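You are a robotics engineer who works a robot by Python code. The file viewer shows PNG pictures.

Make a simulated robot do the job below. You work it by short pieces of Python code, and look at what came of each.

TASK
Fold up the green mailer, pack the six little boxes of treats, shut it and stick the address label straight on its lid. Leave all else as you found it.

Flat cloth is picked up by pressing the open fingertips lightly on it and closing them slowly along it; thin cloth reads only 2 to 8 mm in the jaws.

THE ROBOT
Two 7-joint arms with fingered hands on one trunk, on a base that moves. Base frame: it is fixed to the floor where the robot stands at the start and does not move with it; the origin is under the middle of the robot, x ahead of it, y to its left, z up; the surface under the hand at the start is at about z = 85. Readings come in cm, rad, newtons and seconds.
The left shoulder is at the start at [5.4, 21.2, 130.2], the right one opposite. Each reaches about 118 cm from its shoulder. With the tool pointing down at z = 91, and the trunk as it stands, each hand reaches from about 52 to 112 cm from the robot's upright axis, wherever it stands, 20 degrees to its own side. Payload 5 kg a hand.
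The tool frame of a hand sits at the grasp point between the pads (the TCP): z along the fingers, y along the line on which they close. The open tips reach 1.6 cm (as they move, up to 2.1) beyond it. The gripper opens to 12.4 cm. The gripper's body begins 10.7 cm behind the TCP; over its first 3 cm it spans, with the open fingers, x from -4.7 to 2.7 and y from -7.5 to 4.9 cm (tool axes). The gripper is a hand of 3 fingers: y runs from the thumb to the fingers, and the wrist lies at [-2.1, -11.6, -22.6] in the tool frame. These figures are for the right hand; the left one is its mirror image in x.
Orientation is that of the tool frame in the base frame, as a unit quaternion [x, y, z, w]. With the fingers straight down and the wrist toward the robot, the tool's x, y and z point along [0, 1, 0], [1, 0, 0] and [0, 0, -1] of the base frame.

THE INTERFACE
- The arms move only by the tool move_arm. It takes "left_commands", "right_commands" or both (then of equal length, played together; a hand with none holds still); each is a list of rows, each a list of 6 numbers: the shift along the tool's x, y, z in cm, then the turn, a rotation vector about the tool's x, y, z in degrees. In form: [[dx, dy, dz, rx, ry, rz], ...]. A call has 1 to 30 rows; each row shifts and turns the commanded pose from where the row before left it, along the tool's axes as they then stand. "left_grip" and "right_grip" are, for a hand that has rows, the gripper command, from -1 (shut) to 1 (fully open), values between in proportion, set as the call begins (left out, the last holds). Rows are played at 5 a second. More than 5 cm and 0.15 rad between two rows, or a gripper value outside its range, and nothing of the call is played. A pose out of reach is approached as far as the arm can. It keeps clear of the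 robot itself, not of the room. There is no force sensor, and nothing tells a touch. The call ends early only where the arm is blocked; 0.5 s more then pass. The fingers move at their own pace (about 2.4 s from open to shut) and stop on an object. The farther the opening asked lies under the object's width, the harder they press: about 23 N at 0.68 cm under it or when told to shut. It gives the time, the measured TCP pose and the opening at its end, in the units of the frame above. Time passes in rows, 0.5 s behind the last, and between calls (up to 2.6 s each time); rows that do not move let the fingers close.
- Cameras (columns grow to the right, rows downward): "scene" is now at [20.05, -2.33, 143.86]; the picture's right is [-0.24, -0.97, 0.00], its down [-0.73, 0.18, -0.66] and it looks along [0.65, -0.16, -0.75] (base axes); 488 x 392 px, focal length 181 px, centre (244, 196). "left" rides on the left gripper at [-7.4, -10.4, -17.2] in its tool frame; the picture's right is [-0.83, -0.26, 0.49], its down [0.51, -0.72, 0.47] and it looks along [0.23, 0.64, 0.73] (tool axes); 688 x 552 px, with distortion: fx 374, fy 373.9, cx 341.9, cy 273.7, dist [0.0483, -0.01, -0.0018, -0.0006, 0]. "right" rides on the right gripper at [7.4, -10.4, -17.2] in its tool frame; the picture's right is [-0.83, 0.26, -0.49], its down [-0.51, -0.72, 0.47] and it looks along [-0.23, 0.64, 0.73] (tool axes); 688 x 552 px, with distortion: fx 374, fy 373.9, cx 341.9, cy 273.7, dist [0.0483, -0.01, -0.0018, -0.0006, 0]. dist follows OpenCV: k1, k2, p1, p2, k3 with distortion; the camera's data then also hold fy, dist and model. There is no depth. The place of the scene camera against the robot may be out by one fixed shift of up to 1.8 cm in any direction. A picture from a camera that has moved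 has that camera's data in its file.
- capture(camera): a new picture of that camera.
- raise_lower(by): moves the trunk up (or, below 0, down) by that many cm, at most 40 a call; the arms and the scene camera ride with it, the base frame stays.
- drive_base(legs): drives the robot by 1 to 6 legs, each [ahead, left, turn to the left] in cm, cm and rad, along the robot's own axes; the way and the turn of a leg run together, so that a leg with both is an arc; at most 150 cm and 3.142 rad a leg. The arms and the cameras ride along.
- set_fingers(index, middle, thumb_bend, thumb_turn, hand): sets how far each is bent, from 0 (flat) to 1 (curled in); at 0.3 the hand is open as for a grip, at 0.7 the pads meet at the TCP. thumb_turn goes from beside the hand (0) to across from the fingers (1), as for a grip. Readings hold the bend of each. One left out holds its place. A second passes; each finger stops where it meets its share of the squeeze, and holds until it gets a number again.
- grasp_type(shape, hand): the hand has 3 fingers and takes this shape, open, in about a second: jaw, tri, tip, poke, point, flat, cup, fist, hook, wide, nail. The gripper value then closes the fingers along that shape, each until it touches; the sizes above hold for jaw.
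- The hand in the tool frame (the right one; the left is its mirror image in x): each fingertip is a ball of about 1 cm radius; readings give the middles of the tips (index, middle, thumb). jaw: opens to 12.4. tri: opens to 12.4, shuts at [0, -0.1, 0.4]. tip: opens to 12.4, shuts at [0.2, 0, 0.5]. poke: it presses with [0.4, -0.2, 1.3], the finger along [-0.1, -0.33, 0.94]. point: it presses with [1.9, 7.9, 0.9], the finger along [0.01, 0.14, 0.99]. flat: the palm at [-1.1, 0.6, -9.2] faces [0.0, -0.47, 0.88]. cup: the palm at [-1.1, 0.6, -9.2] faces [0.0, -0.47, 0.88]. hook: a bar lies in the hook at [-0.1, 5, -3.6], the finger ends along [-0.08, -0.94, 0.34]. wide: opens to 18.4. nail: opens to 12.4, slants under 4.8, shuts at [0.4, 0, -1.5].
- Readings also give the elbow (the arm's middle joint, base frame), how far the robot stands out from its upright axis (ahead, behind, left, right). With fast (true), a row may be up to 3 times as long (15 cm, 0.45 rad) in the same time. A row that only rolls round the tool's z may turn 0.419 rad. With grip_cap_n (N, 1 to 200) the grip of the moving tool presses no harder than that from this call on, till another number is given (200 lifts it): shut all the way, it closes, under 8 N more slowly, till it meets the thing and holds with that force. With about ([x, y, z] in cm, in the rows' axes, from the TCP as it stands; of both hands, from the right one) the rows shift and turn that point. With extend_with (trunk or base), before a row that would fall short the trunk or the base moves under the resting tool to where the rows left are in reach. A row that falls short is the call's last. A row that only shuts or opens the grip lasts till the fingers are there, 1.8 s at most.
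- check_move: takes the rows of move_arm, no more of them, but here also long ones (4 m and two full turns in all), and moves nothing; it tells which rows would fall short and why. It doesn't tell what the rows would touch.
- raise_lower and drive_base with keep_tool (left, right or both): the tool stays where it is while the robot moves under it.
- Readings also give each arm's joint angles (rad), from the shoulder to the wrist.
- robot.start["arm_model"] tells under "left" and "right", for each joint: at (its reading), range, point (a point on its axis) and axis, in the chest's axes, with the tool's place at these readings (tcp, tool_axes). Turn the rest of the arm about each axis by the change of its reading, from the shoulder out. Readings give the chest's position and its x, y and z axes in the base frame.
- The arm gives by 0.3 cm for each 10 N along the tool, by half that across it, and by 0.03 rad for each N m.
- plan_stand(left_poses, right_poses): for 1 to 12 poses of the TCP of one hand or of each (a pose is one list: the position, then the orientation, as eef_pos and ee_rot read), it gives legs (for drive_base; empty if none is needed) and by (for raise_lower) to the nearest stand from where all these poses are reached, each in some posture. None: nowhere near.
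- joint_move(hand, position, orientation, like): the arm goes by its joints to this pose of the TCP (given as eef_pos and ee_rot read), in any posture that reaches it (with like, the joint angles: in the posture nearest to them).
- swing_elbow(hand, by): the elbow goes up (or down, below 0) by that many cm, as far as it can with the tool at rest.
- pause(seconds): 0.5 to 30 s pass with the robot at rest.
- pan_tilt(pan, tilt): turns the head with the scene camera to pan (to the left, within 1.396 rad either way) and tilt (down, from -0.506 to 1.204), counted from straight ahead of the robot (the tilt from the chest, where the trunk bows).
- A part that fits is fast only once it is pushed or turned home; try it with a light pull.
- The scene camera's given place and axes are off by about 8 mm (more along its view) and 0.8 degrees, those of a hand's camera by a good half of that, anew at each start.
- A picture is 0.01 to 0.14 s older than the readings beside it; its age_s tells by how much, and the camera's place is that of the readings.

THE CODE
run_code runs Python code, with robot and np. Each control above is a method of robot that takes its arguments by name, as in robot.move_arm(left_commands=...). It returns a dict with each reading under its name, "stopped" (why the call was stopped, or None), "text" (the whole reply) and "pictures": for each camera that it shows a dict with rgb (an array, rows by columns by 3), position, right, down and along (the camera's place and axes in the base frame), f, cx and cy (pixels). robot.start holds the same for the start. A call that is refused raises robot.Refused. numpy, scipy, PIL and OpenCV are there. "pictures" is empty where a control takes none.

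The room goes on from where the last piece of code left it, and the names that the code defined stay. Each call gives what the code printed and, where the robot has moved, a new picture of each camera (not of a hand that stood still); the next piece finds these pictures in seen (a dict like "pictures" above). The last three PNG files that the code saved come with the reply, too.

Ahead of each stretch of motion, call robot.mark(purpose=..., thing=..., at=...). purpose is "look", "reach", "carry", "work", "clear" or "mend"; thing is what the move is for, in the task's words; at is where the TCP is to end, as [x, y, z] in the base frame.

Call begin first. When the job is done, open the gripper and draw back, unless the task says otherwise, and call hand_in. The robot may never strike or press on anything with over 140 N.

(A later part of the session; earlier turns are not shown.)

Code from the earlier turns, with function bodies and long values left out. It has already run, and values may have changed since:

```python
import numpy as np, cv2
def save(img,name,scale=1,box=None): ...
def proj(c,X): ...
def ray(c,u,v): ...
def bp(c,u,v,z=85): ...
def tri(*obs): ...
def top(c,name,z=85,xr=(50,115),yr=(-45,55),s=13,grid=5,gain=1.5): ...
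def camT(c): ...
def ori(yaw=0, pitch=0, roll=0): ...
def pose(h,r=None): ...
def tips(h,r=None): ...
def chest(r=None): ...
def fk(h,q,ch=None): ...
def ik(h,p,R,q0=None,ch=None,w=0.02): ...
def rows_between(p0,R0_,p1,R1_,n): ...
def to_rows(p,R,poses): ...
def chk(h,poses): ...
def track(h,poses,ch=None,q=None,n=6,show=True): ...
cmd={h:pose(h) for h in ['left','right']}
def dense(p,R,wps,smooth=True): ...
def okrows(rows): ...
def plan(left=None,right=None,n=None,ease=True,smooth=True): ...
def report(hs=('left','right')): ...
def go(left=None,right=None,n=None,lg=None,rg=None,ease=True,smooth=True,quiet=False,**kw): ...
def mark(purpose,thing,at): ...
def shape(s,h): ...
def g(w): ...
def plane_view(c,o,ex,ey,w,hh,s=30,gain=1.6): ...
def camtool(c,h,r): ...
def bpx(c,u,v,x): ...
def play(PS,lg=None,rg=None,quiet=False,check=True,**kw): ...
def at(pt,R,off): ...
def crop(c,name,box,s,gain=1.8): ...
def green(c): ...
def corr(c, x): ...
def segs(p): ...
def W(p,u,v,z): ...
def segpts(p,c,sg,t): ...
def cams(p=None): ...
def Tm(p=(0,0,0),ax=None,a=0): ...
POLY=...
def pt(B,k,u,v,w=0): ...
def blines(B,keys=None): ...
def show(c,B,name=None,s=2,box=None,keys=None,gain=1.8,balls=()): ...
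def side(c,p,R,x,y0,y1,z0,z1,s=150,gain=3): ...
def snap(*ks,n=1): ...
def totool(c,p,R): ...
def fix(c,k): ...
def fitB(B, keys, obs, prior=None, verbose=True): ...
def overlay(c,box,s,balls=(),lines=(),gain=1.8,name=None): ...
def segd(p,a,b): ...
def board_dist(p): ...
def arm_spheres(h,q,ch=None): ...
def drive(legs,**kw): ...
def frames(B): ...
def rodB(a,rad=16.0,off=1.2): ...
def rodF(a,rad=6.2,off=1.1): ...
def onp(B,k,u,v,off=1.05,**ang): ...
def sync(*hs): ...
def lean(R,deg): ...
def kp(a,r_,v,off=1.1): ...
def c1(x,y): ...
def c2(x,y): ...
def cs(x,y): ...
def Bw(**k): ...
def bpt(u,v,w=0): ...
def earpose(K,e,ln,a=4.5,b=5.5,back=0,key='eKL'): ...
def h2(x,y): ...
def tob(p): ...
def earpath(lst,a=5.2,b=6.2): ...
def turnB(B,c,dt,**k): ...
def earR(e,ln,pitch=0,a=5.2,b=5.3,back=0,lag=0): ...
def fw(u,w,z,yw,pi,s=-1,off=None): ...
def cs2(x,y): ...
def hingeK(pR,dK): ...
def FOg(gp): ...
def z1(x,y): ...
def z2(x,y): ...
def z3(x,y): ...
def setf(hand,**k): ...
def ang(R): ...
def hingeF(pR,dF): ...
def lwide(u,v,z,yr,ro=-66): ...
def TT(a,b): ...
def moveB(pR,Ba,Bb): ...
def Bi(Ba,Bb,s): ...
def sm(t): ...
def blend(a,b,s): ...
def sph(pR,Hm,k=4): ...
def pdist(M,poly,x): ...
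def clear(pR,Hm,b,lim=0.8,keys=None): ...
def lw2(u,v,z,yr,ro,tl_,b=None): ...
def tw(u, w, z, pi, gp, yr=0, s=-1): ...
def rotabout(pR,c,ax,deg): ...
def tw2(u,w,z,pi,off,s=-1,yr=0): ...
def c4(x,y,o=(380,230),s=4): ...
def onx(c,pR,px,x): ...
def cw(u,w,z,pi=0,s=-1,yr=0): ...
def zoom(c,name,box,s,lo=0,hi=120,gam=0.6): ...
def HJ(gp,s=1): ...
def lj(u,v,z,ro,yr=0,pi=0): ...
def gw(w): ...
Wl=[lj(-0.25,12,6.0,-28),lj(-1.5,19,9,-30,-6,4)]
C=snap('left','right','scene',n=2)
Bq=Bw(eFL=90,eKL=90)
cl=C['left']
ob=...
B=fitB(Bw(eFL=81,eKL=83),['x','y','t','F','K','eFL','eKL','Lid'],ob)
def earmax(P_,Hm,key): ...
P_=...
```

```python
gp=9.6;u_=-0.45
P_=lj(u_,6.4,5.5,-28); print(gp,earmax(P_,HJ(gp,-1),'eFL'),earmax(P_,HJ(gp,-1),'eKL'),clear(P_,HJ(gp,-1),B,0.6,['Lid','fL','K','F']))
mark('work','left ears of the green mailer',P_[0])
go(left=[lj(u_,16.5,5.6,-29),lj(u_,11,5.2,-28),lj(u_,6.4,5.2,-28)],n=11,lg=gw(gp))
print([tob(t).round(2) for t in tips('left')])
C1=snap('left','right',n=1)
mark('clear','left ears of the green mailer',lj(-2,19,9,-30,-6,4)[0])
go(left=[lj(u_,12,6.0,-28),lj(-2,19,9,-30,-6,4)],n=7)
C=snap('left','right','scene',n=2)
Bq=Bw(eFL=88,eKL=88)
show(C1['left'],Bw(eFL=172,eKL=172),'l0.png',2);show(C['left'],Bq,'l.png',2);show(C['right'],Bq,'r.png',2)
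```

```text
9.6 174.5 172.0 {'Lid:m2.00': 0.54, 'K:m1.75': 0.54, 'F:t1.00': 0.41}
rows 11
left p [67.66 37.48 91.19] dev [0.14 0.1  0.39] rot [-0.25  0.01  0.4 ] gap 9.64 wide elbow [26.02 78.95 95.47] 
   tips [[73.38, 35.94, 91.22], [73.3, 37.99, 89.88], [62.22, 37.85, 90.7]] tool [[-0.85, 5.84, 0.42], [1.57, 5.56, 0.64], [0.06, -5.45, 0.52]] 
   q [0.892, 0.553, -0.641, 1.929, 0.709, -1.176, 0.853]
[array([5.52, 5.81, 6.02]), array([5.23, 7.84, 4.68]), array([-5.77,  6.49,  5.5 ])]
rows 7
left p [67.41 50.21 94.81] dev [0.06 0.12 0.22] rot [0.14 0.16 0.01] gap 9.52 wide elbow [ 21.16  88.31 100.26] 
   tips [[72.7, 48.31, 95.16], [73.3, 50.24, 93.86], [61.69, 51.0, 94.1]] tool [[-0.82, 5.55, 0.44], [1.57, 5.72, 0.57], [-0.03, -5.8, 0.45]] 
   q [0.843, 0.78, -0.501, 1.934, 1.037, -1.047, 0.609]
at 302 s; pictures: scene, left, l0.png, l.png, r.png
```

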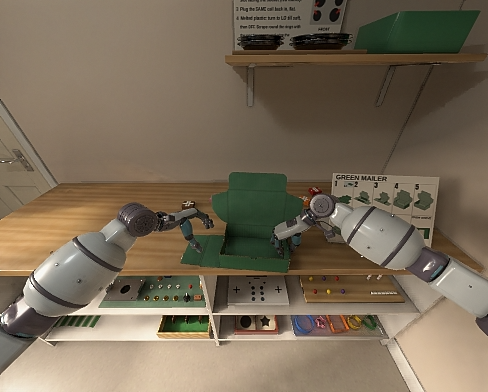

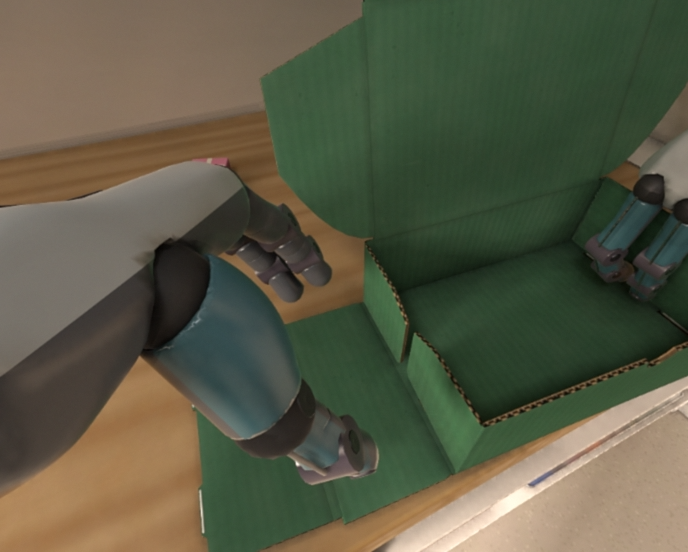

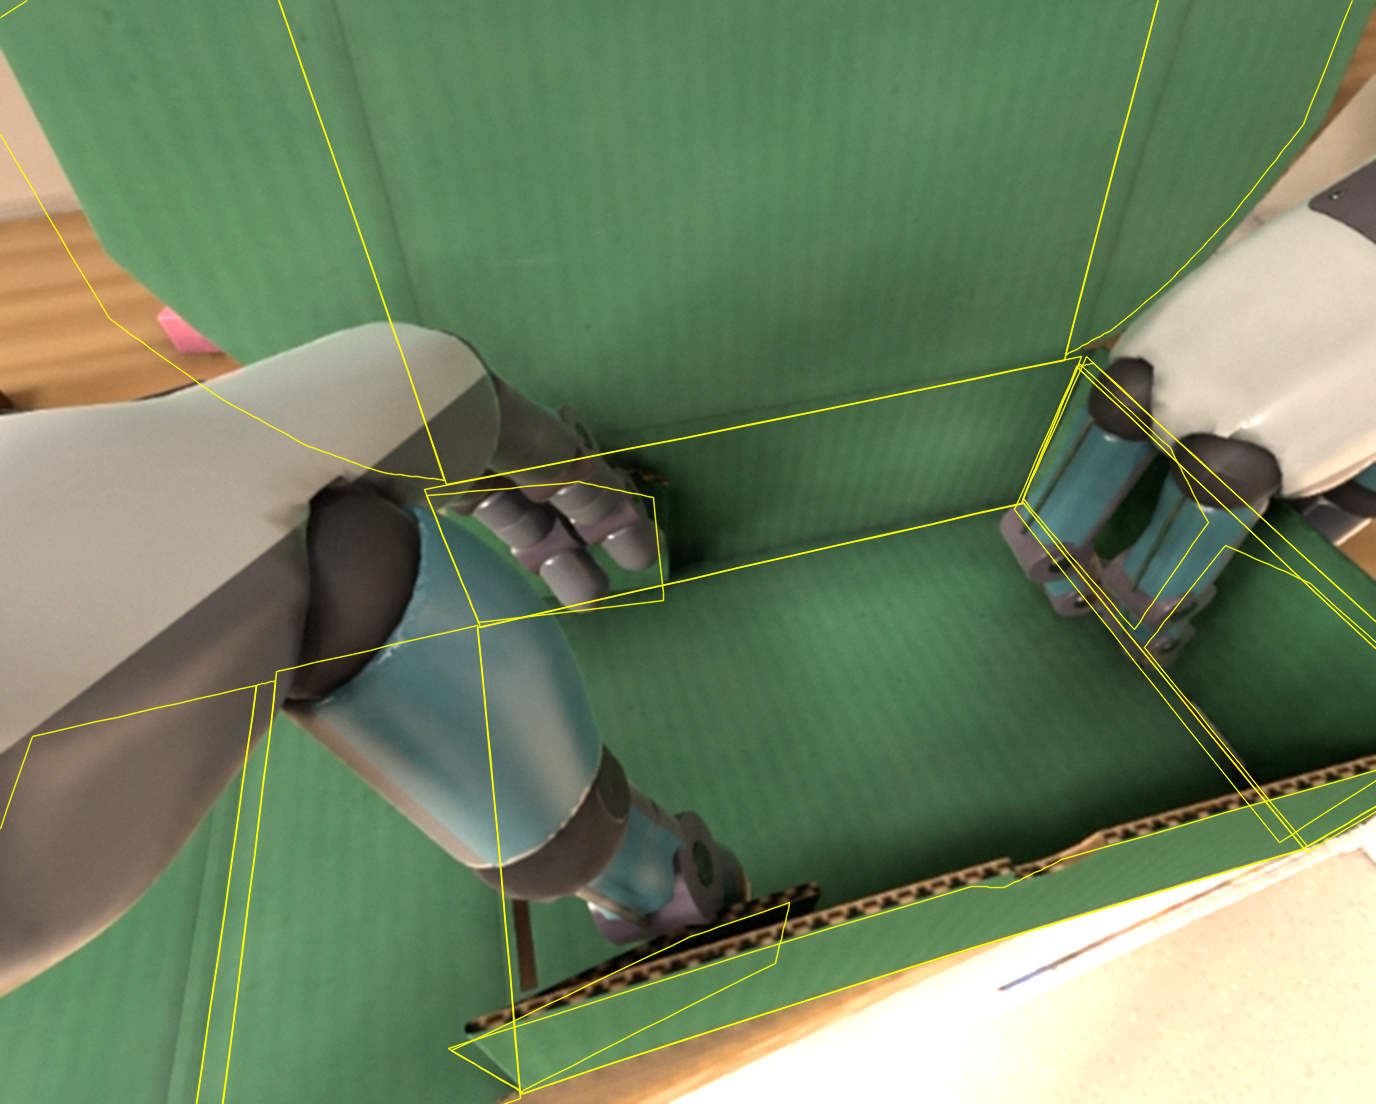

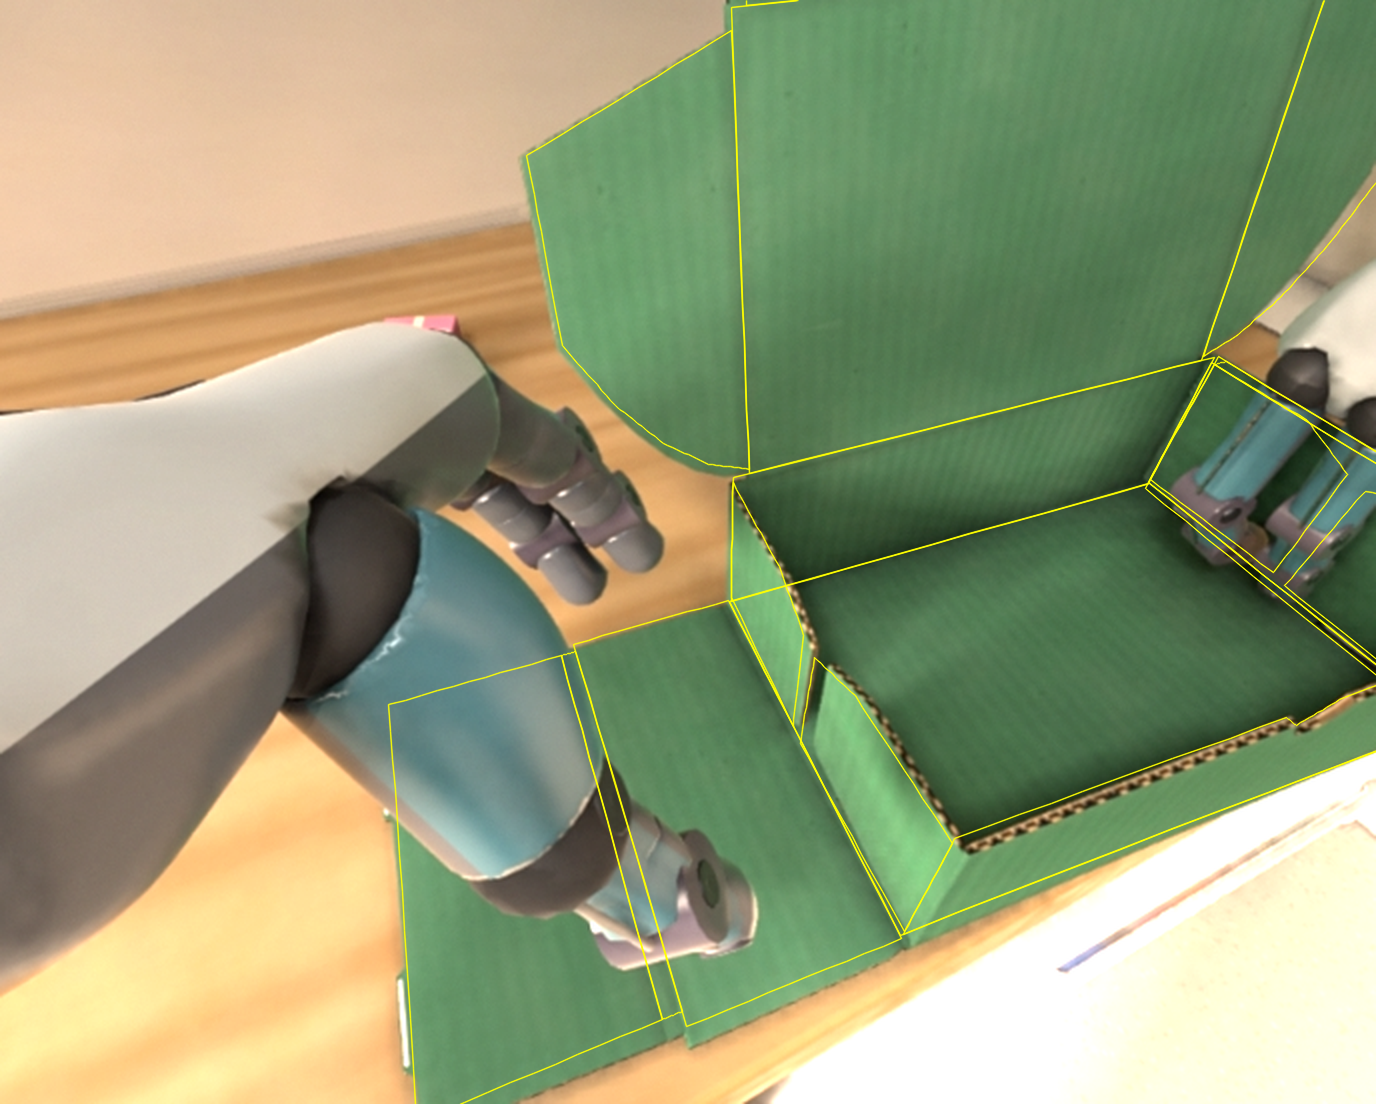

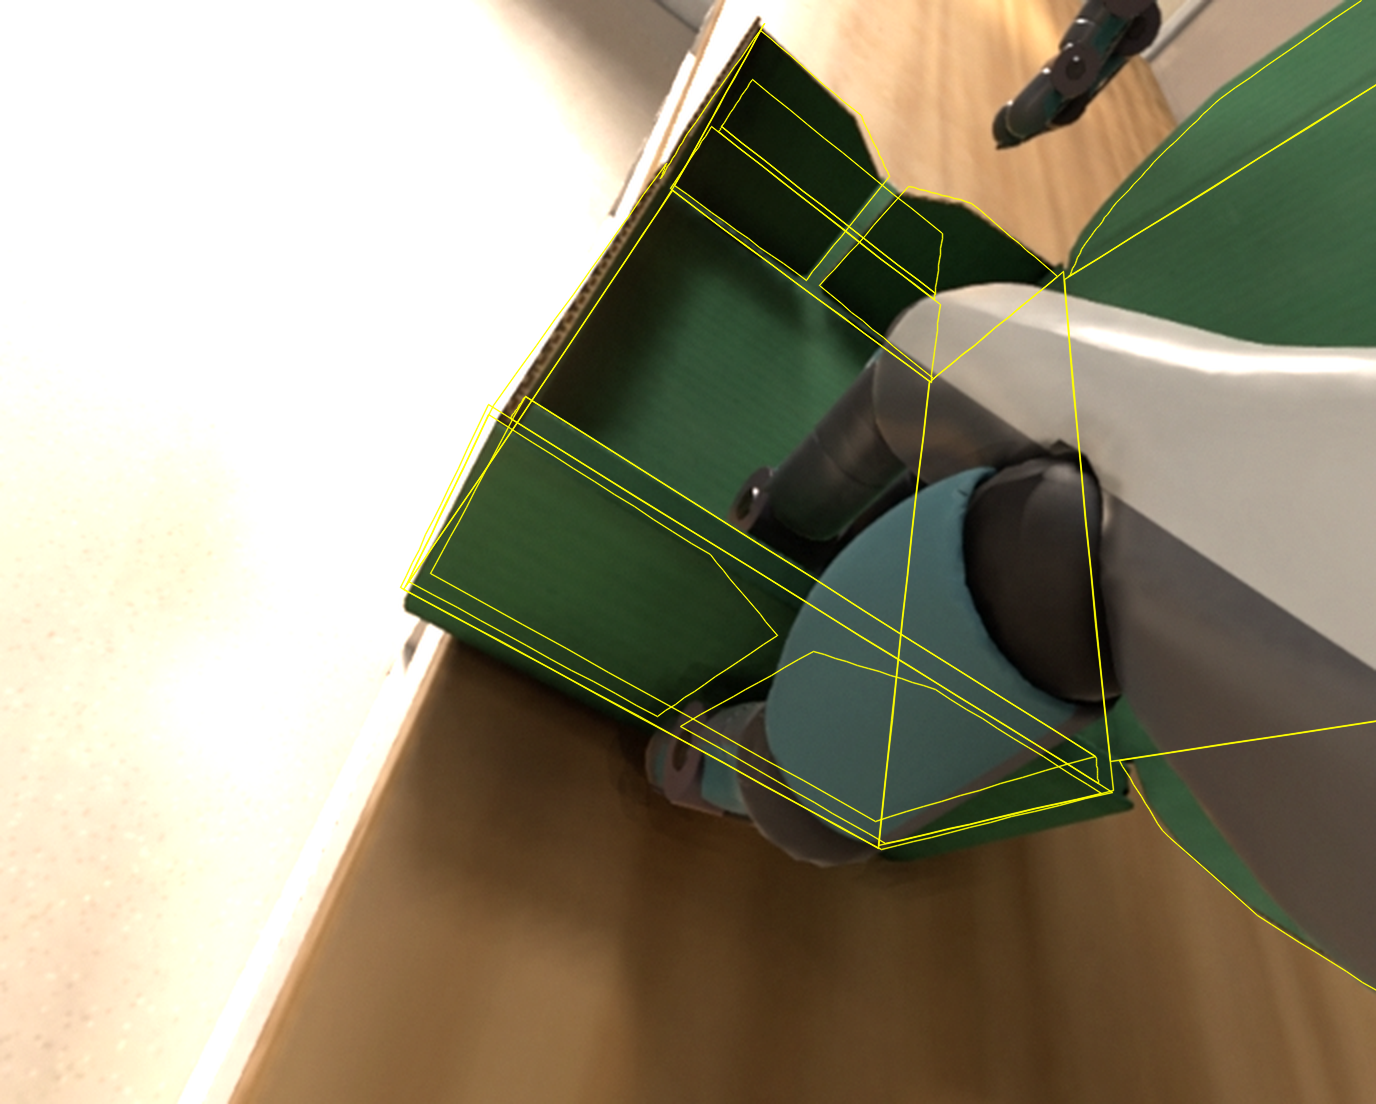

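```python
B.update(eFL=92,eKL=92,x=67.2,F=89,K=89)
def lf(u,w,z,yr,pi,gp=5.5,b=None):
    b=b or B
    return at(pt(b,'base',u,12.6+w,z),ori(b['t']-90+yr,pi,0),(0.38,gp/2+1.05,0.5))
pv=pose('right')[0]
Bs=turnB(B,pv,14.5); Bs['x']-=0.8
print({k:round(Bs[k],1) for k in 'xyt'},pt(Bs,'s2L',-7.75,7.75),pt(Bs,'s2L',-7.75,0),pt(Bs,'base',-8.1,12.6))
Rt=[moveB(cmd['right'],B,Bs)]
track('right',Rt)
appL=[(np.array([58,63,98.]),ori(-38,22,-16)),lf(-8,25,7,26,48,b=Bs),lf(-7.5,22.5,-3,24,66,b=Bs),lf(-6.2,18.5,-4.6,22,72,b=Bs)]
liftL=[lf(-5.8,14.6,-3.8,22,72,b=Bs),lf(-5.7,14.2,0.5,22,72,b=Bs),lf(-5.5,13.4,4,22,70,b=Bs),lf(-4.9,11.7,7.4,21,69,b=Bs),lf(-3.6,9.2,10.2,18,68,b=Bs),lf(-2.2,6.3,11.9,14,68,b=Bs),lf(-1.2,3.5,12.5,10,67,b=Bs)]
q=track('left',appL+liftL)
def tabled(P_,Hm):
    out=[]
    S_=sph(P_,Hm)+[('wrist',P_[0]+P_[1]@np.array([2.1,-11.6,-22.6]),5.5),('cam',P_[0]+P_[1]@np.array([-7.4,-10.4,-17.2]),2.0),('body',P_[0]+P_[1]@np.array([1,-2,-13]),4.5),('body2',P_[0]+P_[1]@np.array([1.5,-7,-18]),4.5)]
    return min((round(float(np.hypot(max(58.8-x[0],0),max(x[2]-85.1,0))-r_),1),nm) for nm,x,r_ in S_)
for P_ in appL+liftL: print(P_[0].round(1),tabled(P_,HJ(5.5,-1)),clear(P_,HJ(5.5,-1),Bs,1.0,['s2L','SL']))
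```

```text
{'x': np.float64(63.4), 'y': np.float64(30.6), 't': 8.2} [51.58 58.16 85.2 ] [52.69 50.49 85.2 ] [53.57 41.93 85.2 ]
right [65.44 18.91 87.  ] err 0.00 q [ 1.24  0.76 -0.98  1.59  1.66 -1.32 -1.1 ] elbow [ 32.94 -17.47 108.22] wrist [ 69.31   7.8  109.55]
left [58. 63. 98.] err 0.00 q [ 0.42  1.13 -0.16  2.06  1.57 -0.71 -0.18] elbow [  6.83  98.41 109.55] wrist [ 46.96  80.03 113.34]
left [48.14 68.88 89.71] err 0.00 q [ 0.    0.65  0.34  1.91  2.12 -1.06 -1.39] elbow [-7.82 85.03 94.01] wrist [36.11 90.34 96.19]
left [49.56 65.77 78.93] err 0.00 q [ 0.15  0.4   0.27  1.53  2.29 -1.33 -1.78] elbow [-3.34 74.96 86.85] wrist [37.86 88.32 77.52]
left [51.65 61.74 77.14] err 0.00 q [ 0.24  0.34  0.22  1.41  2.31 -1.4  -1.85] elbow [ 0.19 71.81 85.22] wrist [40.88 84.44 73.09]
left [52.6  57.94 77.94] err 0.00 q [ 0.24  0.3   0.18  1.47  2.28 -1.34 -1.84] elbow [ 0.16 70.14 84.65] wrist [41.84 80.64 73.89]
left [52.76 57.56 82.24] err 0.00 q [ 0.22  0.32  0.19  1.58  2.28 -1.28 -1.76] elbow [-0.76 70.79 84.92] wrist [41.99 80.25 78.19]
left [53.01 56.9  85.8 ] err 0.00 q [ 0.2   0.34  0.19  1.69  2.25 -1.2  -1.67] elbow [-1.36 72.   85.4 ] wrist [42.18 79.7  82.63]
left [53.84 55.38 89.23] err 0.00 q [ 0.22  0.37  0.16  1.76  2.22 -1.14 -1.59] elbow [-0.57 72.96 85.71] wrist [43.39 78.41 86.5 ]
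left [55.53 53.2  92.06] err 0.00 q [ 0.28  0.39  0.11  1.79  2.19 -1.12 -1.52] elbow [ 2.22 74.05 86.04] wrist [46.28 76.79 89.77]
left [57.44 50.61 93.76] err 0.00 q [ 0.36  0.4   0.05  1.76  2.18 -1.13 -1.48] elbow [ 5.88 74.18 86.22] wrist [49.86 74.79 91.47]
left [58.93 48.11 94.4 ] err 0.00 q [ 0.44  0.4  -0.01  1.73  2.16 -1.15 -1.45] elbow [ 9.16 74.15 86.57] wrist [53.04 72.79 92.55]
[58. 63. 98.] (10.8, 't0.00') {}
[48.1 68.9 89.7] (9.5, 'm0.00') {}
[49.6 65.8 78.9] (5.8, 'm0.00') {}
[51.6 61.7 77.1] (4.0, 'm0.00') {}
[52.6 57.9 77.9] (3.0, 'm0.00') {'s2L:i1.75': -0.24, 's2L:m1.75': 0.37}
[52.8 57.6 82.2] (2.9, 'm0.00') {'s2L:i0.00': -0.6, 's2L:m0.00': -0.6}
[53.  56.9 85.8] (4.4, 'm0.00') {}
[53.8 55.4 89.2] (4.4, 't0.00') {'s2L:t0.75': -1.01}
[55.5 53.2 92.1] (3.9, 't0.00') {}
[57.4 50.6 93.8] (4.3, 't0.00') {}
[58.9 48.1 94.4] (3.9, 'wrist') {}
at 302 s; pictures: none, as the robot has not moved
```

```python
mark('reach','left side panel of the green mailer',appL[-1][0])
PS=plan(left=appL,n=16)
N=len(PS['left'])
PS['right']=[moveB(cmd['right'],B,Bi(B,Bs,sm(min(1,(i+1)/10)))) for i in range(N)]
play(PS,lg=gw(5.5))
B=Bs
C=snap('left','right','scene',n=2)
show(C['left'],B,'l.png',2);show(C['right'],B,'r.png',2);show(C['scene'],B,'s.png',5,(120,130,340,330))
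```

```text
rows 16
left p [51.7  61.81 77.51] dev [0.06 0.06 0.37] rot [-0.15  0.15  0.13] gap 5.55 wide elbow [-0.2  73.34 85.68] 
   tips [[51.81, 60.0, 80.87], [53.86, 61.12, 81.01], [51.2, 62.57, 73.69]] tool [[-0.83, 3.69, 0.5], [1.5, 3.85, 0.52], [-0.03, -3.91, 0.31]] 
   q [0.225, 0.368, 0.176, 1.426, 2.361, -1.367, -1.868]
right p [65.42 18.82 87.18] dev [-0.02 -0.09  0.18] rot [0.06 0.25 0.24] gap 0.47 jaw elbow [ 33.34 -17.31 108.54] 
   tips [[64.49, 19.23, 86.76], [66.87, 19.49, 87.03], [65.64, 17.04, 86.92]] tool [[0.85, 0.55, 0.42], [-1.54, 0.43, 0.14], [0.06, -1.8, 0.26]] 
   q [1.251, 0.764, -0.997, 1.593, 1.667, -1.321, -1.1]
at 305 s; pictures: scene, right, left, l.png, r.png, s.png
```

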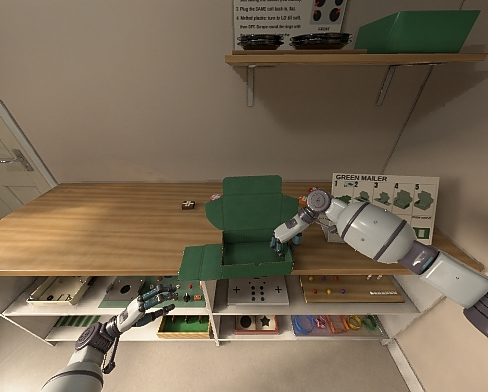

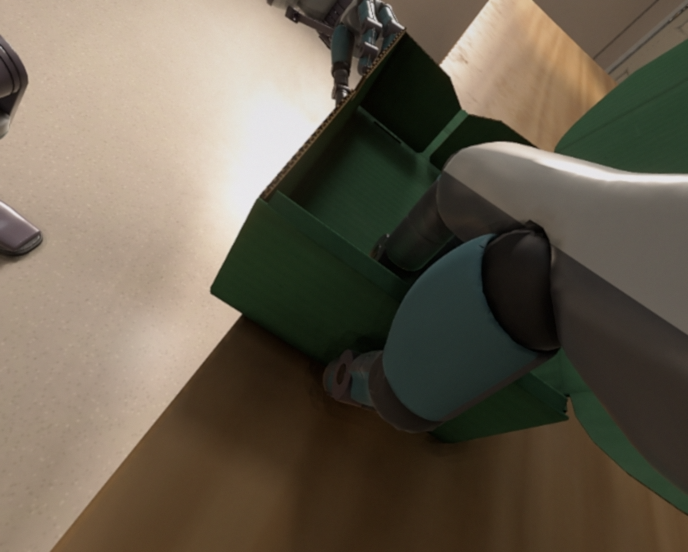

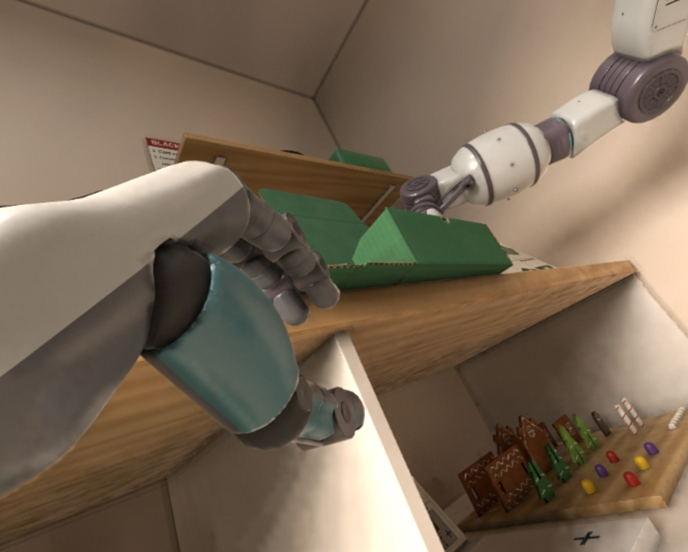

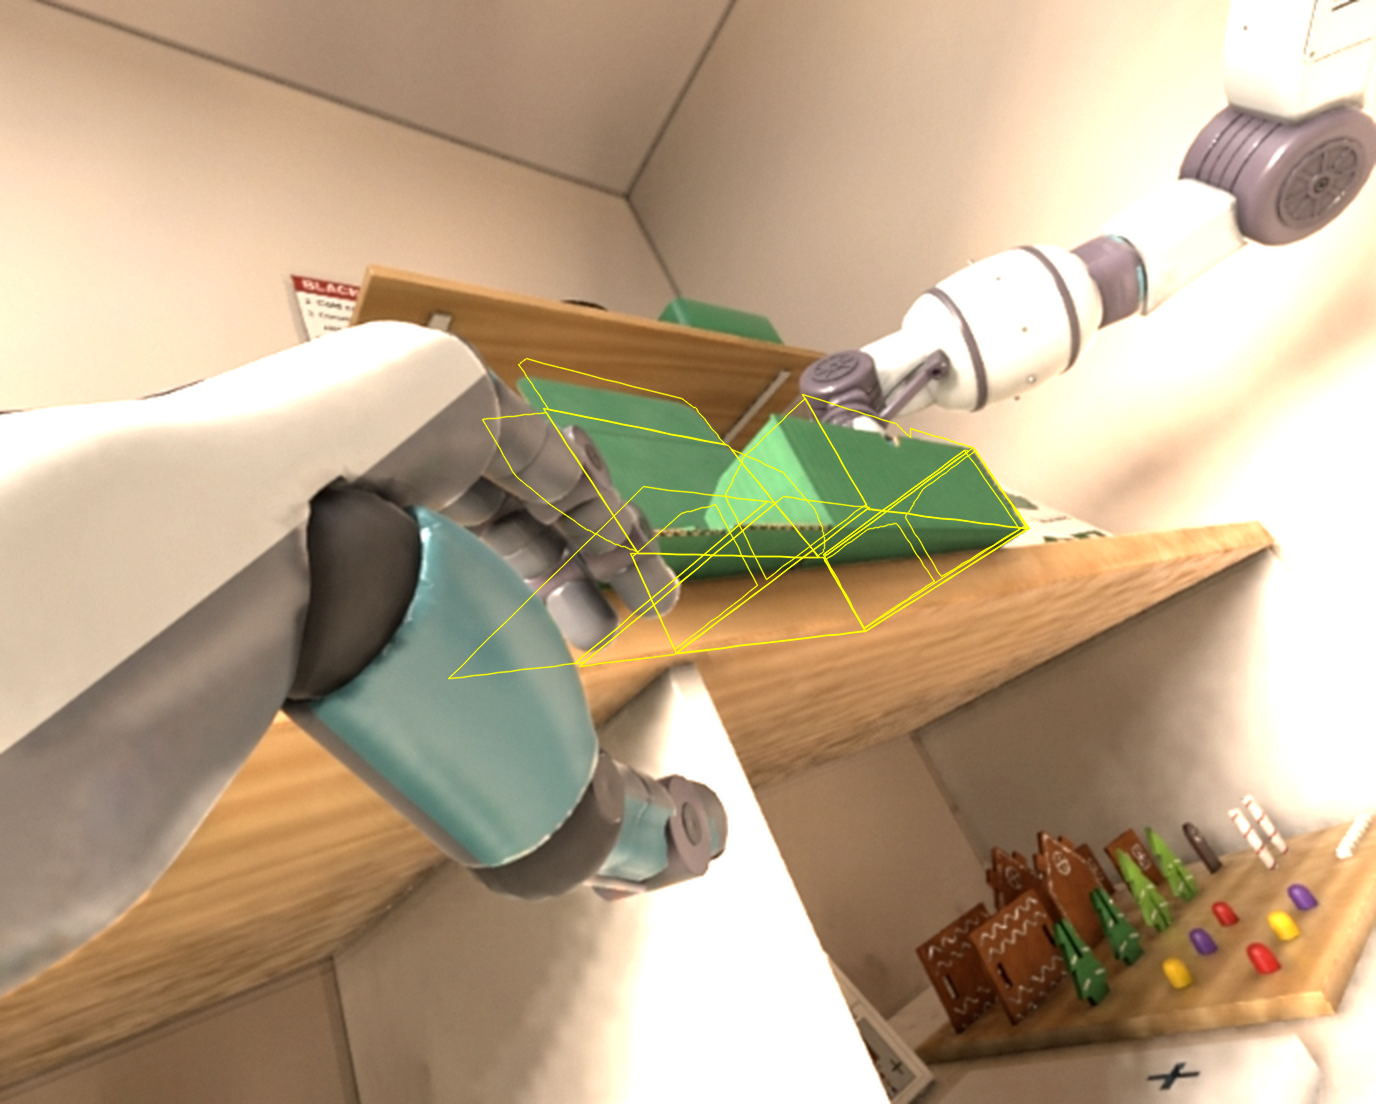

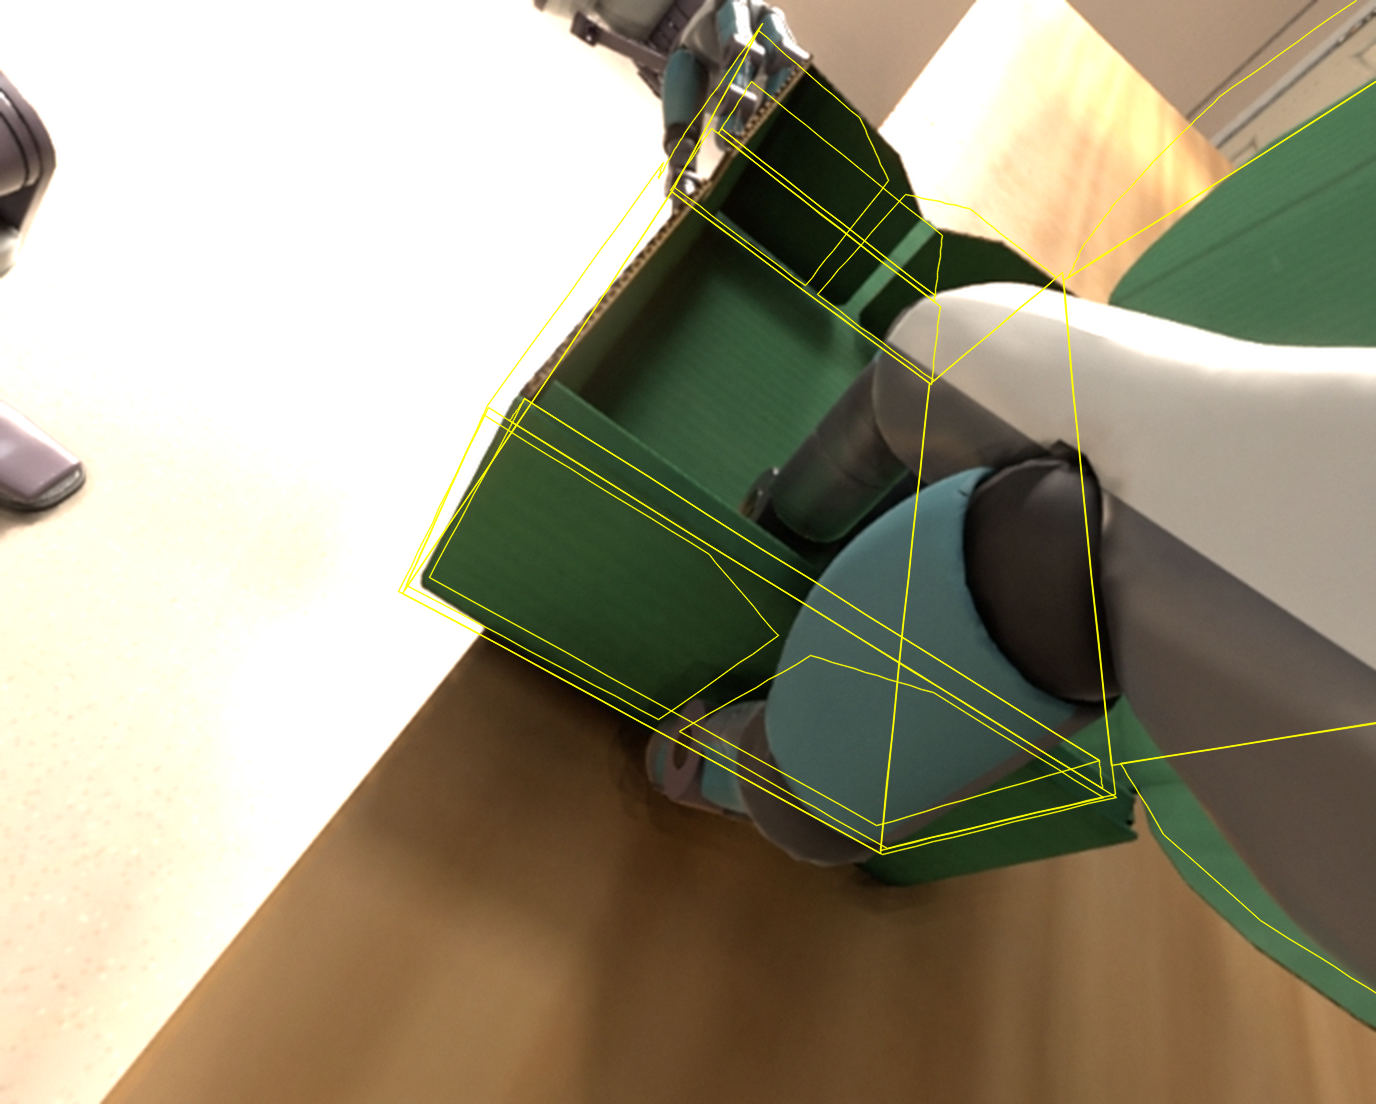

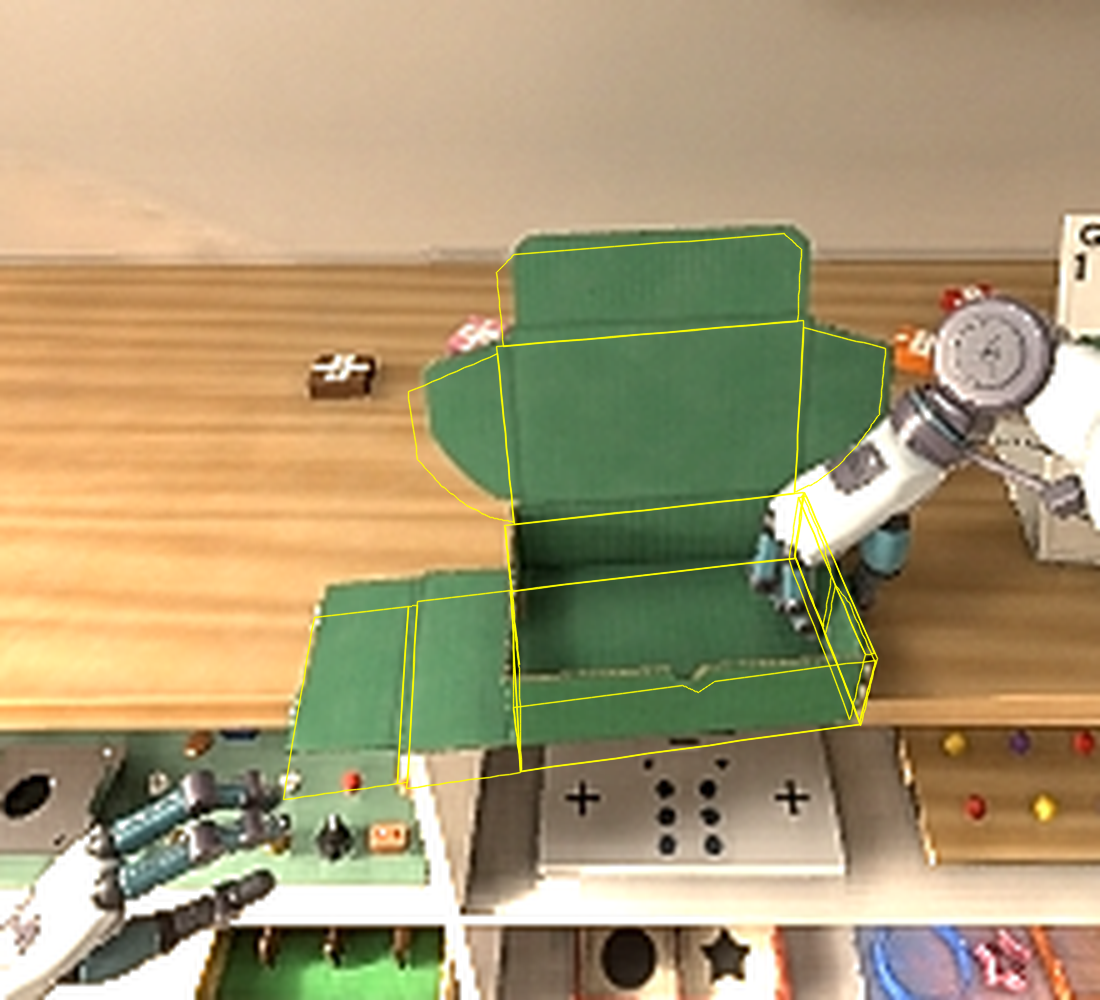

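```python
cl,cr,cS=C['left'],C['right'],C['scene']
def s5(x,y,o=(120,130),s=5): return (o[0]+x/s-0.5,o[1]+y/s-0.5)
ob=[(cS,'s2L',-7.75,7.75,*s5(287,748)),(cS,'s2L',7.75,7.75,*s5(328,586)),(cS,'SL',8.2,7.9,*s5(423,574)),(cS,'F',-7.84,12.5,*s5(517,678)),
(cr,'SR',-8.2,0,*h2(422,580)),(cr,'SR',-8.2,-7.9,*h2(519,398)),(cr,'SR',8.2,-7.9,*h2(1137,837)),(cr,'F',-7.84,12.5,*h2(810,58)),(cr,'base',-8.1,12.6,*h2(715,210)),(cr,'eKL',6.3,7.75,*h2(937,226)),(cl,'F',-7.84,12.5,*h2(770,413)),(cl,'SR',-8.2,0,*h2(1024,530))]
B=fitB(B,['x','y','t'],ob)
print(pt(B,'s2L',-7.75,7.75))
pv=pose('right')[0]
Bs=turnB(B,pv,4.5); Bs['x']-=0.5
print({k:round(float(Bs[k]),1) for k in 'xyt'},pt(Bs,'s2L',-7.75,7.75))
Rt=[moveB(cmd['right'],B,Bs)]
mark('carry','green mailer',Rt[-1][0])
go(right=Rt,n=4)
B=Bs
C=snap('left','right','scene',n=2)
show(C['right'],B,'r.png',2);show(C['scene'],B,'s.png',5,(120,130,340,330))
```

```text
{'x': 64.67, 'y': 30.72, 't': 3.95} res [-0.3  1.1  0.1 -0.4  0.9  0.1 -2.5  0.2  0.2  1.1 -0.6  1.3 -3.6 -3.  -0.  -0.3 -0.8  3.3  3.1  0.3  0.1  2.8 -0.8  0.2]
[54.95 59.06 85.2 ]
{'x': 63.2, 'y': 30.6, 't': 8.4} [51.33 58.12 85.2 ]
rows 4
right p [65.03 18.86 87.15] dev [ 0.1  -0.06  0.15] rot [ 0.05  0.25 -0.01] gap 0.55 jaw elbow [ 33.45 -17.27 108.39] 
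   tips [[64.08, 19.2, 86.73], [66.43, 19.63, 87.0], [65.39, 17.09, 86.89]] tool [[0.85, 0.55, 0.42], [-1.54, 0.43, 0.14], [0.06, -1.8, 0.26]] 
   q [1.258, 0.756, -1.0, 1.58, 1.686, -1.363, -1.166]
at 307 s; pictures: scene, right, r.png, s.png
```

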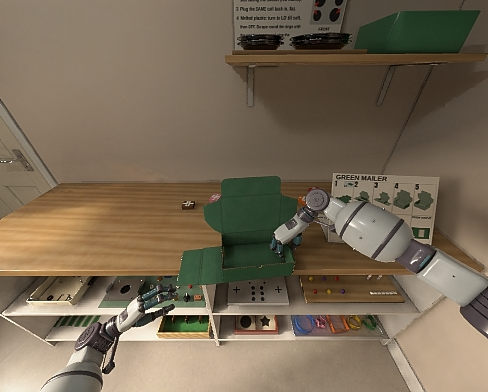

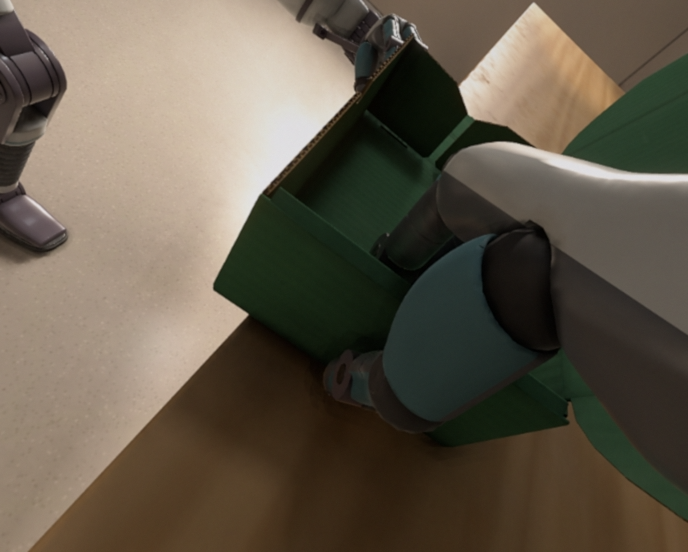

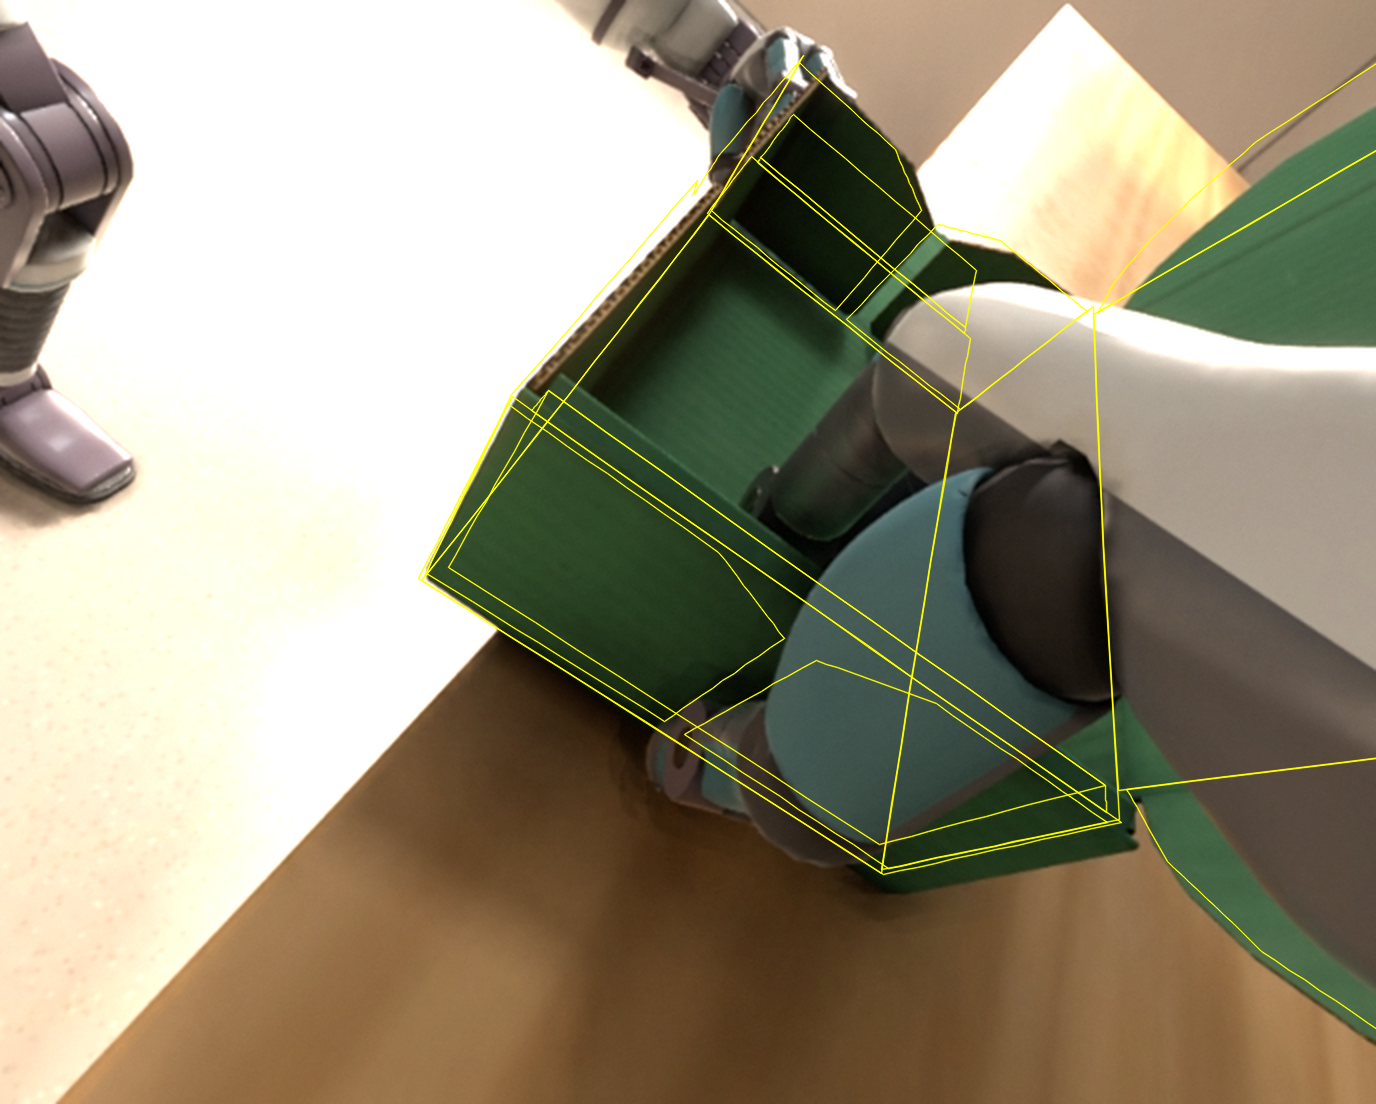

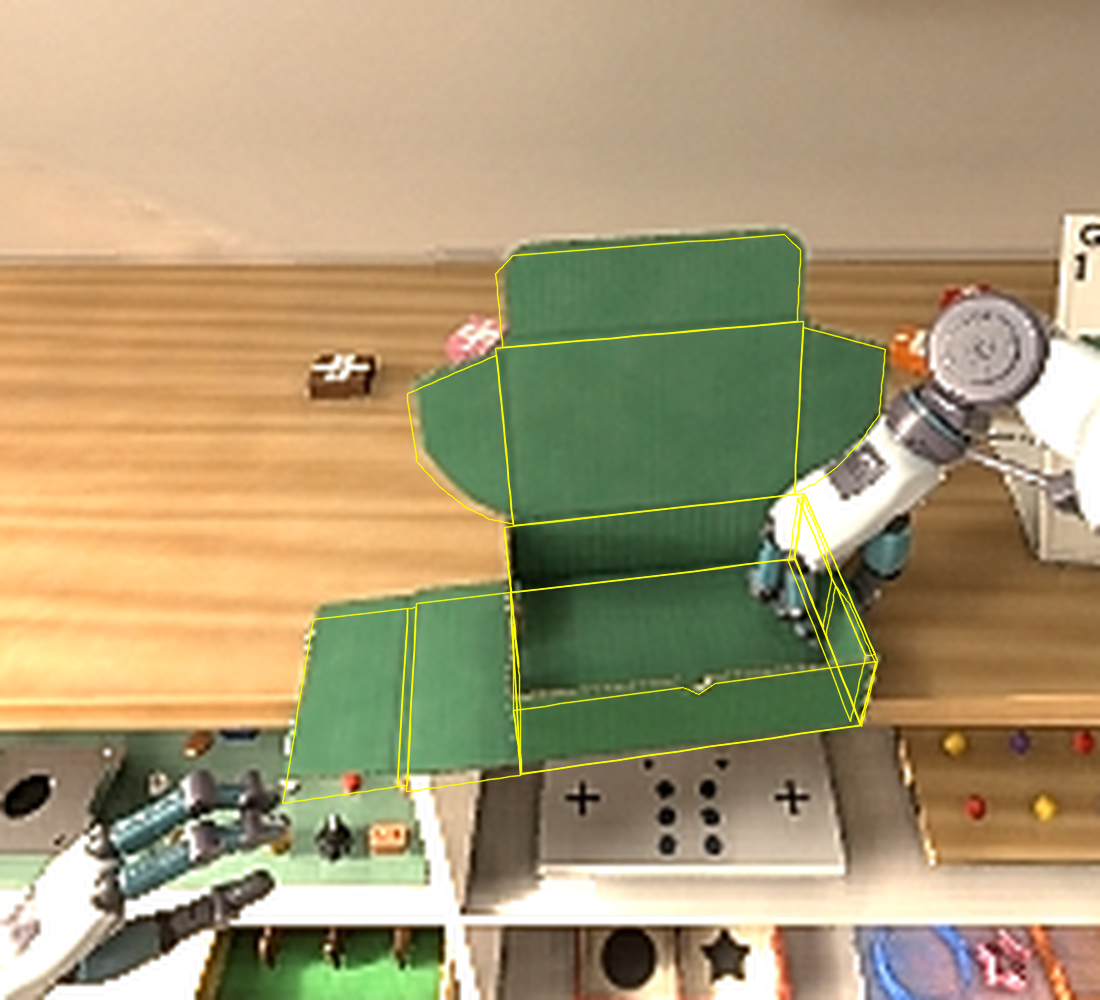

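```python
cr,cS=C['right'],C['scene']
ob=[(cS,'s2L',-7.75,7.75,*s5(283,779)),(cS,'s2L',7.75,7.75,*s5(319,606)),(cS,'SL',8.2,7.9,*s5(416,592)),(cS,'F',-7.84,12.5,*s5(516,697)),
(cr,'SR',-8.2,0,*h2(428,575)),(cr,'SR',-8.2,-7.9,*h2(524,391)),(cr,'SR',8.2,-7.9,*h2(1139,846)),(cr,'F',-7.84,12.5,*h2(827,74)),(cr,'base',-8.1,12.6,*h2(730,221)),(cr,'eKL',6.3,7.75,*h2(947,239))]
B=fitB(B,['x','y','t'],ob)
liftL=[lf(-6.2,15.6,-4.0,22,72),lf(-5.9,14.4,-2.0,22,72),lf(-5.8,14.2,1.0,22,72),lf(-5.6,13.4,4.2,22,70),lf(-5.2,11.7,7.4,21,69),lf(-4.6,9.2,10.2,18,68),lf(-3.9,6.3,11.9,14,68),lf(-3.2,3.5,12.5,11,67)]
for P_ in liftL: print(P_[0].round(1),tabled(P_,HJ(5.5,-1)))
mark('work','left side wall of the green mailer',liftL[-1][0])
go(left=liftL,n=14)
C=snap('left','right','scene',n=2)
Bq=Bw(SL=60,s1L=25,s2L=35)
show(C['left'],Bq,'l.png',2);show(C['right'],Bq,'r.png',2);show(C['scene'],Bq,'s.png',6,(150,150,330,310))
```

```text
{'x': 63.87, 'y': 30.63, 't': 6.3} res [ 0.2  0.2  0.3 -0.6  1.2 -0.4 -1.3 -0.2  0.1  0.4  0.2  1.9 -6.1 -2.2 -0.6 -0.6 -1.1  3.3  4.1  1. ]
[53.5 59.2 77.7] (2.1, 'm0.00')
[53.9 58.1 79.7] (1.7, 'm0.00')
[54.  57.9 82.7] (1.8, 'm0.00')
[54.3 57.2 86. ] (3.9, 'm0.00')
[54.9 55.7 89.2] (3.4, 't0.00')
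[55.8 53.4 92.1] (3.7, 't0.00')
[56.9 50.6 93.8] (4.4, 't0.00')
[58.  48.  94.4] (4.3, 'wrist')
rows 14
left p [58.02 48.   94.67] dev [ 0.05 -0.02  0.27] rot [-0.23  0.2  -0.15] gap 5.51 wide elbow [ 8.55 76.24 87.28] 
   tips [[57.73, 46.03, 97.89], [60.05, 46.56, 98.01], [57.61, 49.16, 90.95]] tool [[-0.87, 3.66, 0.41], [1.5, 3.85, 0.52], [-0.03, -3.91, 0.31]] 
   q [0.426, 0.447, -0.049, 1.744, 2.211, -1.131, -1.463]
at 310 s; pictures: scene, left, l.png, r.png, s.png
```

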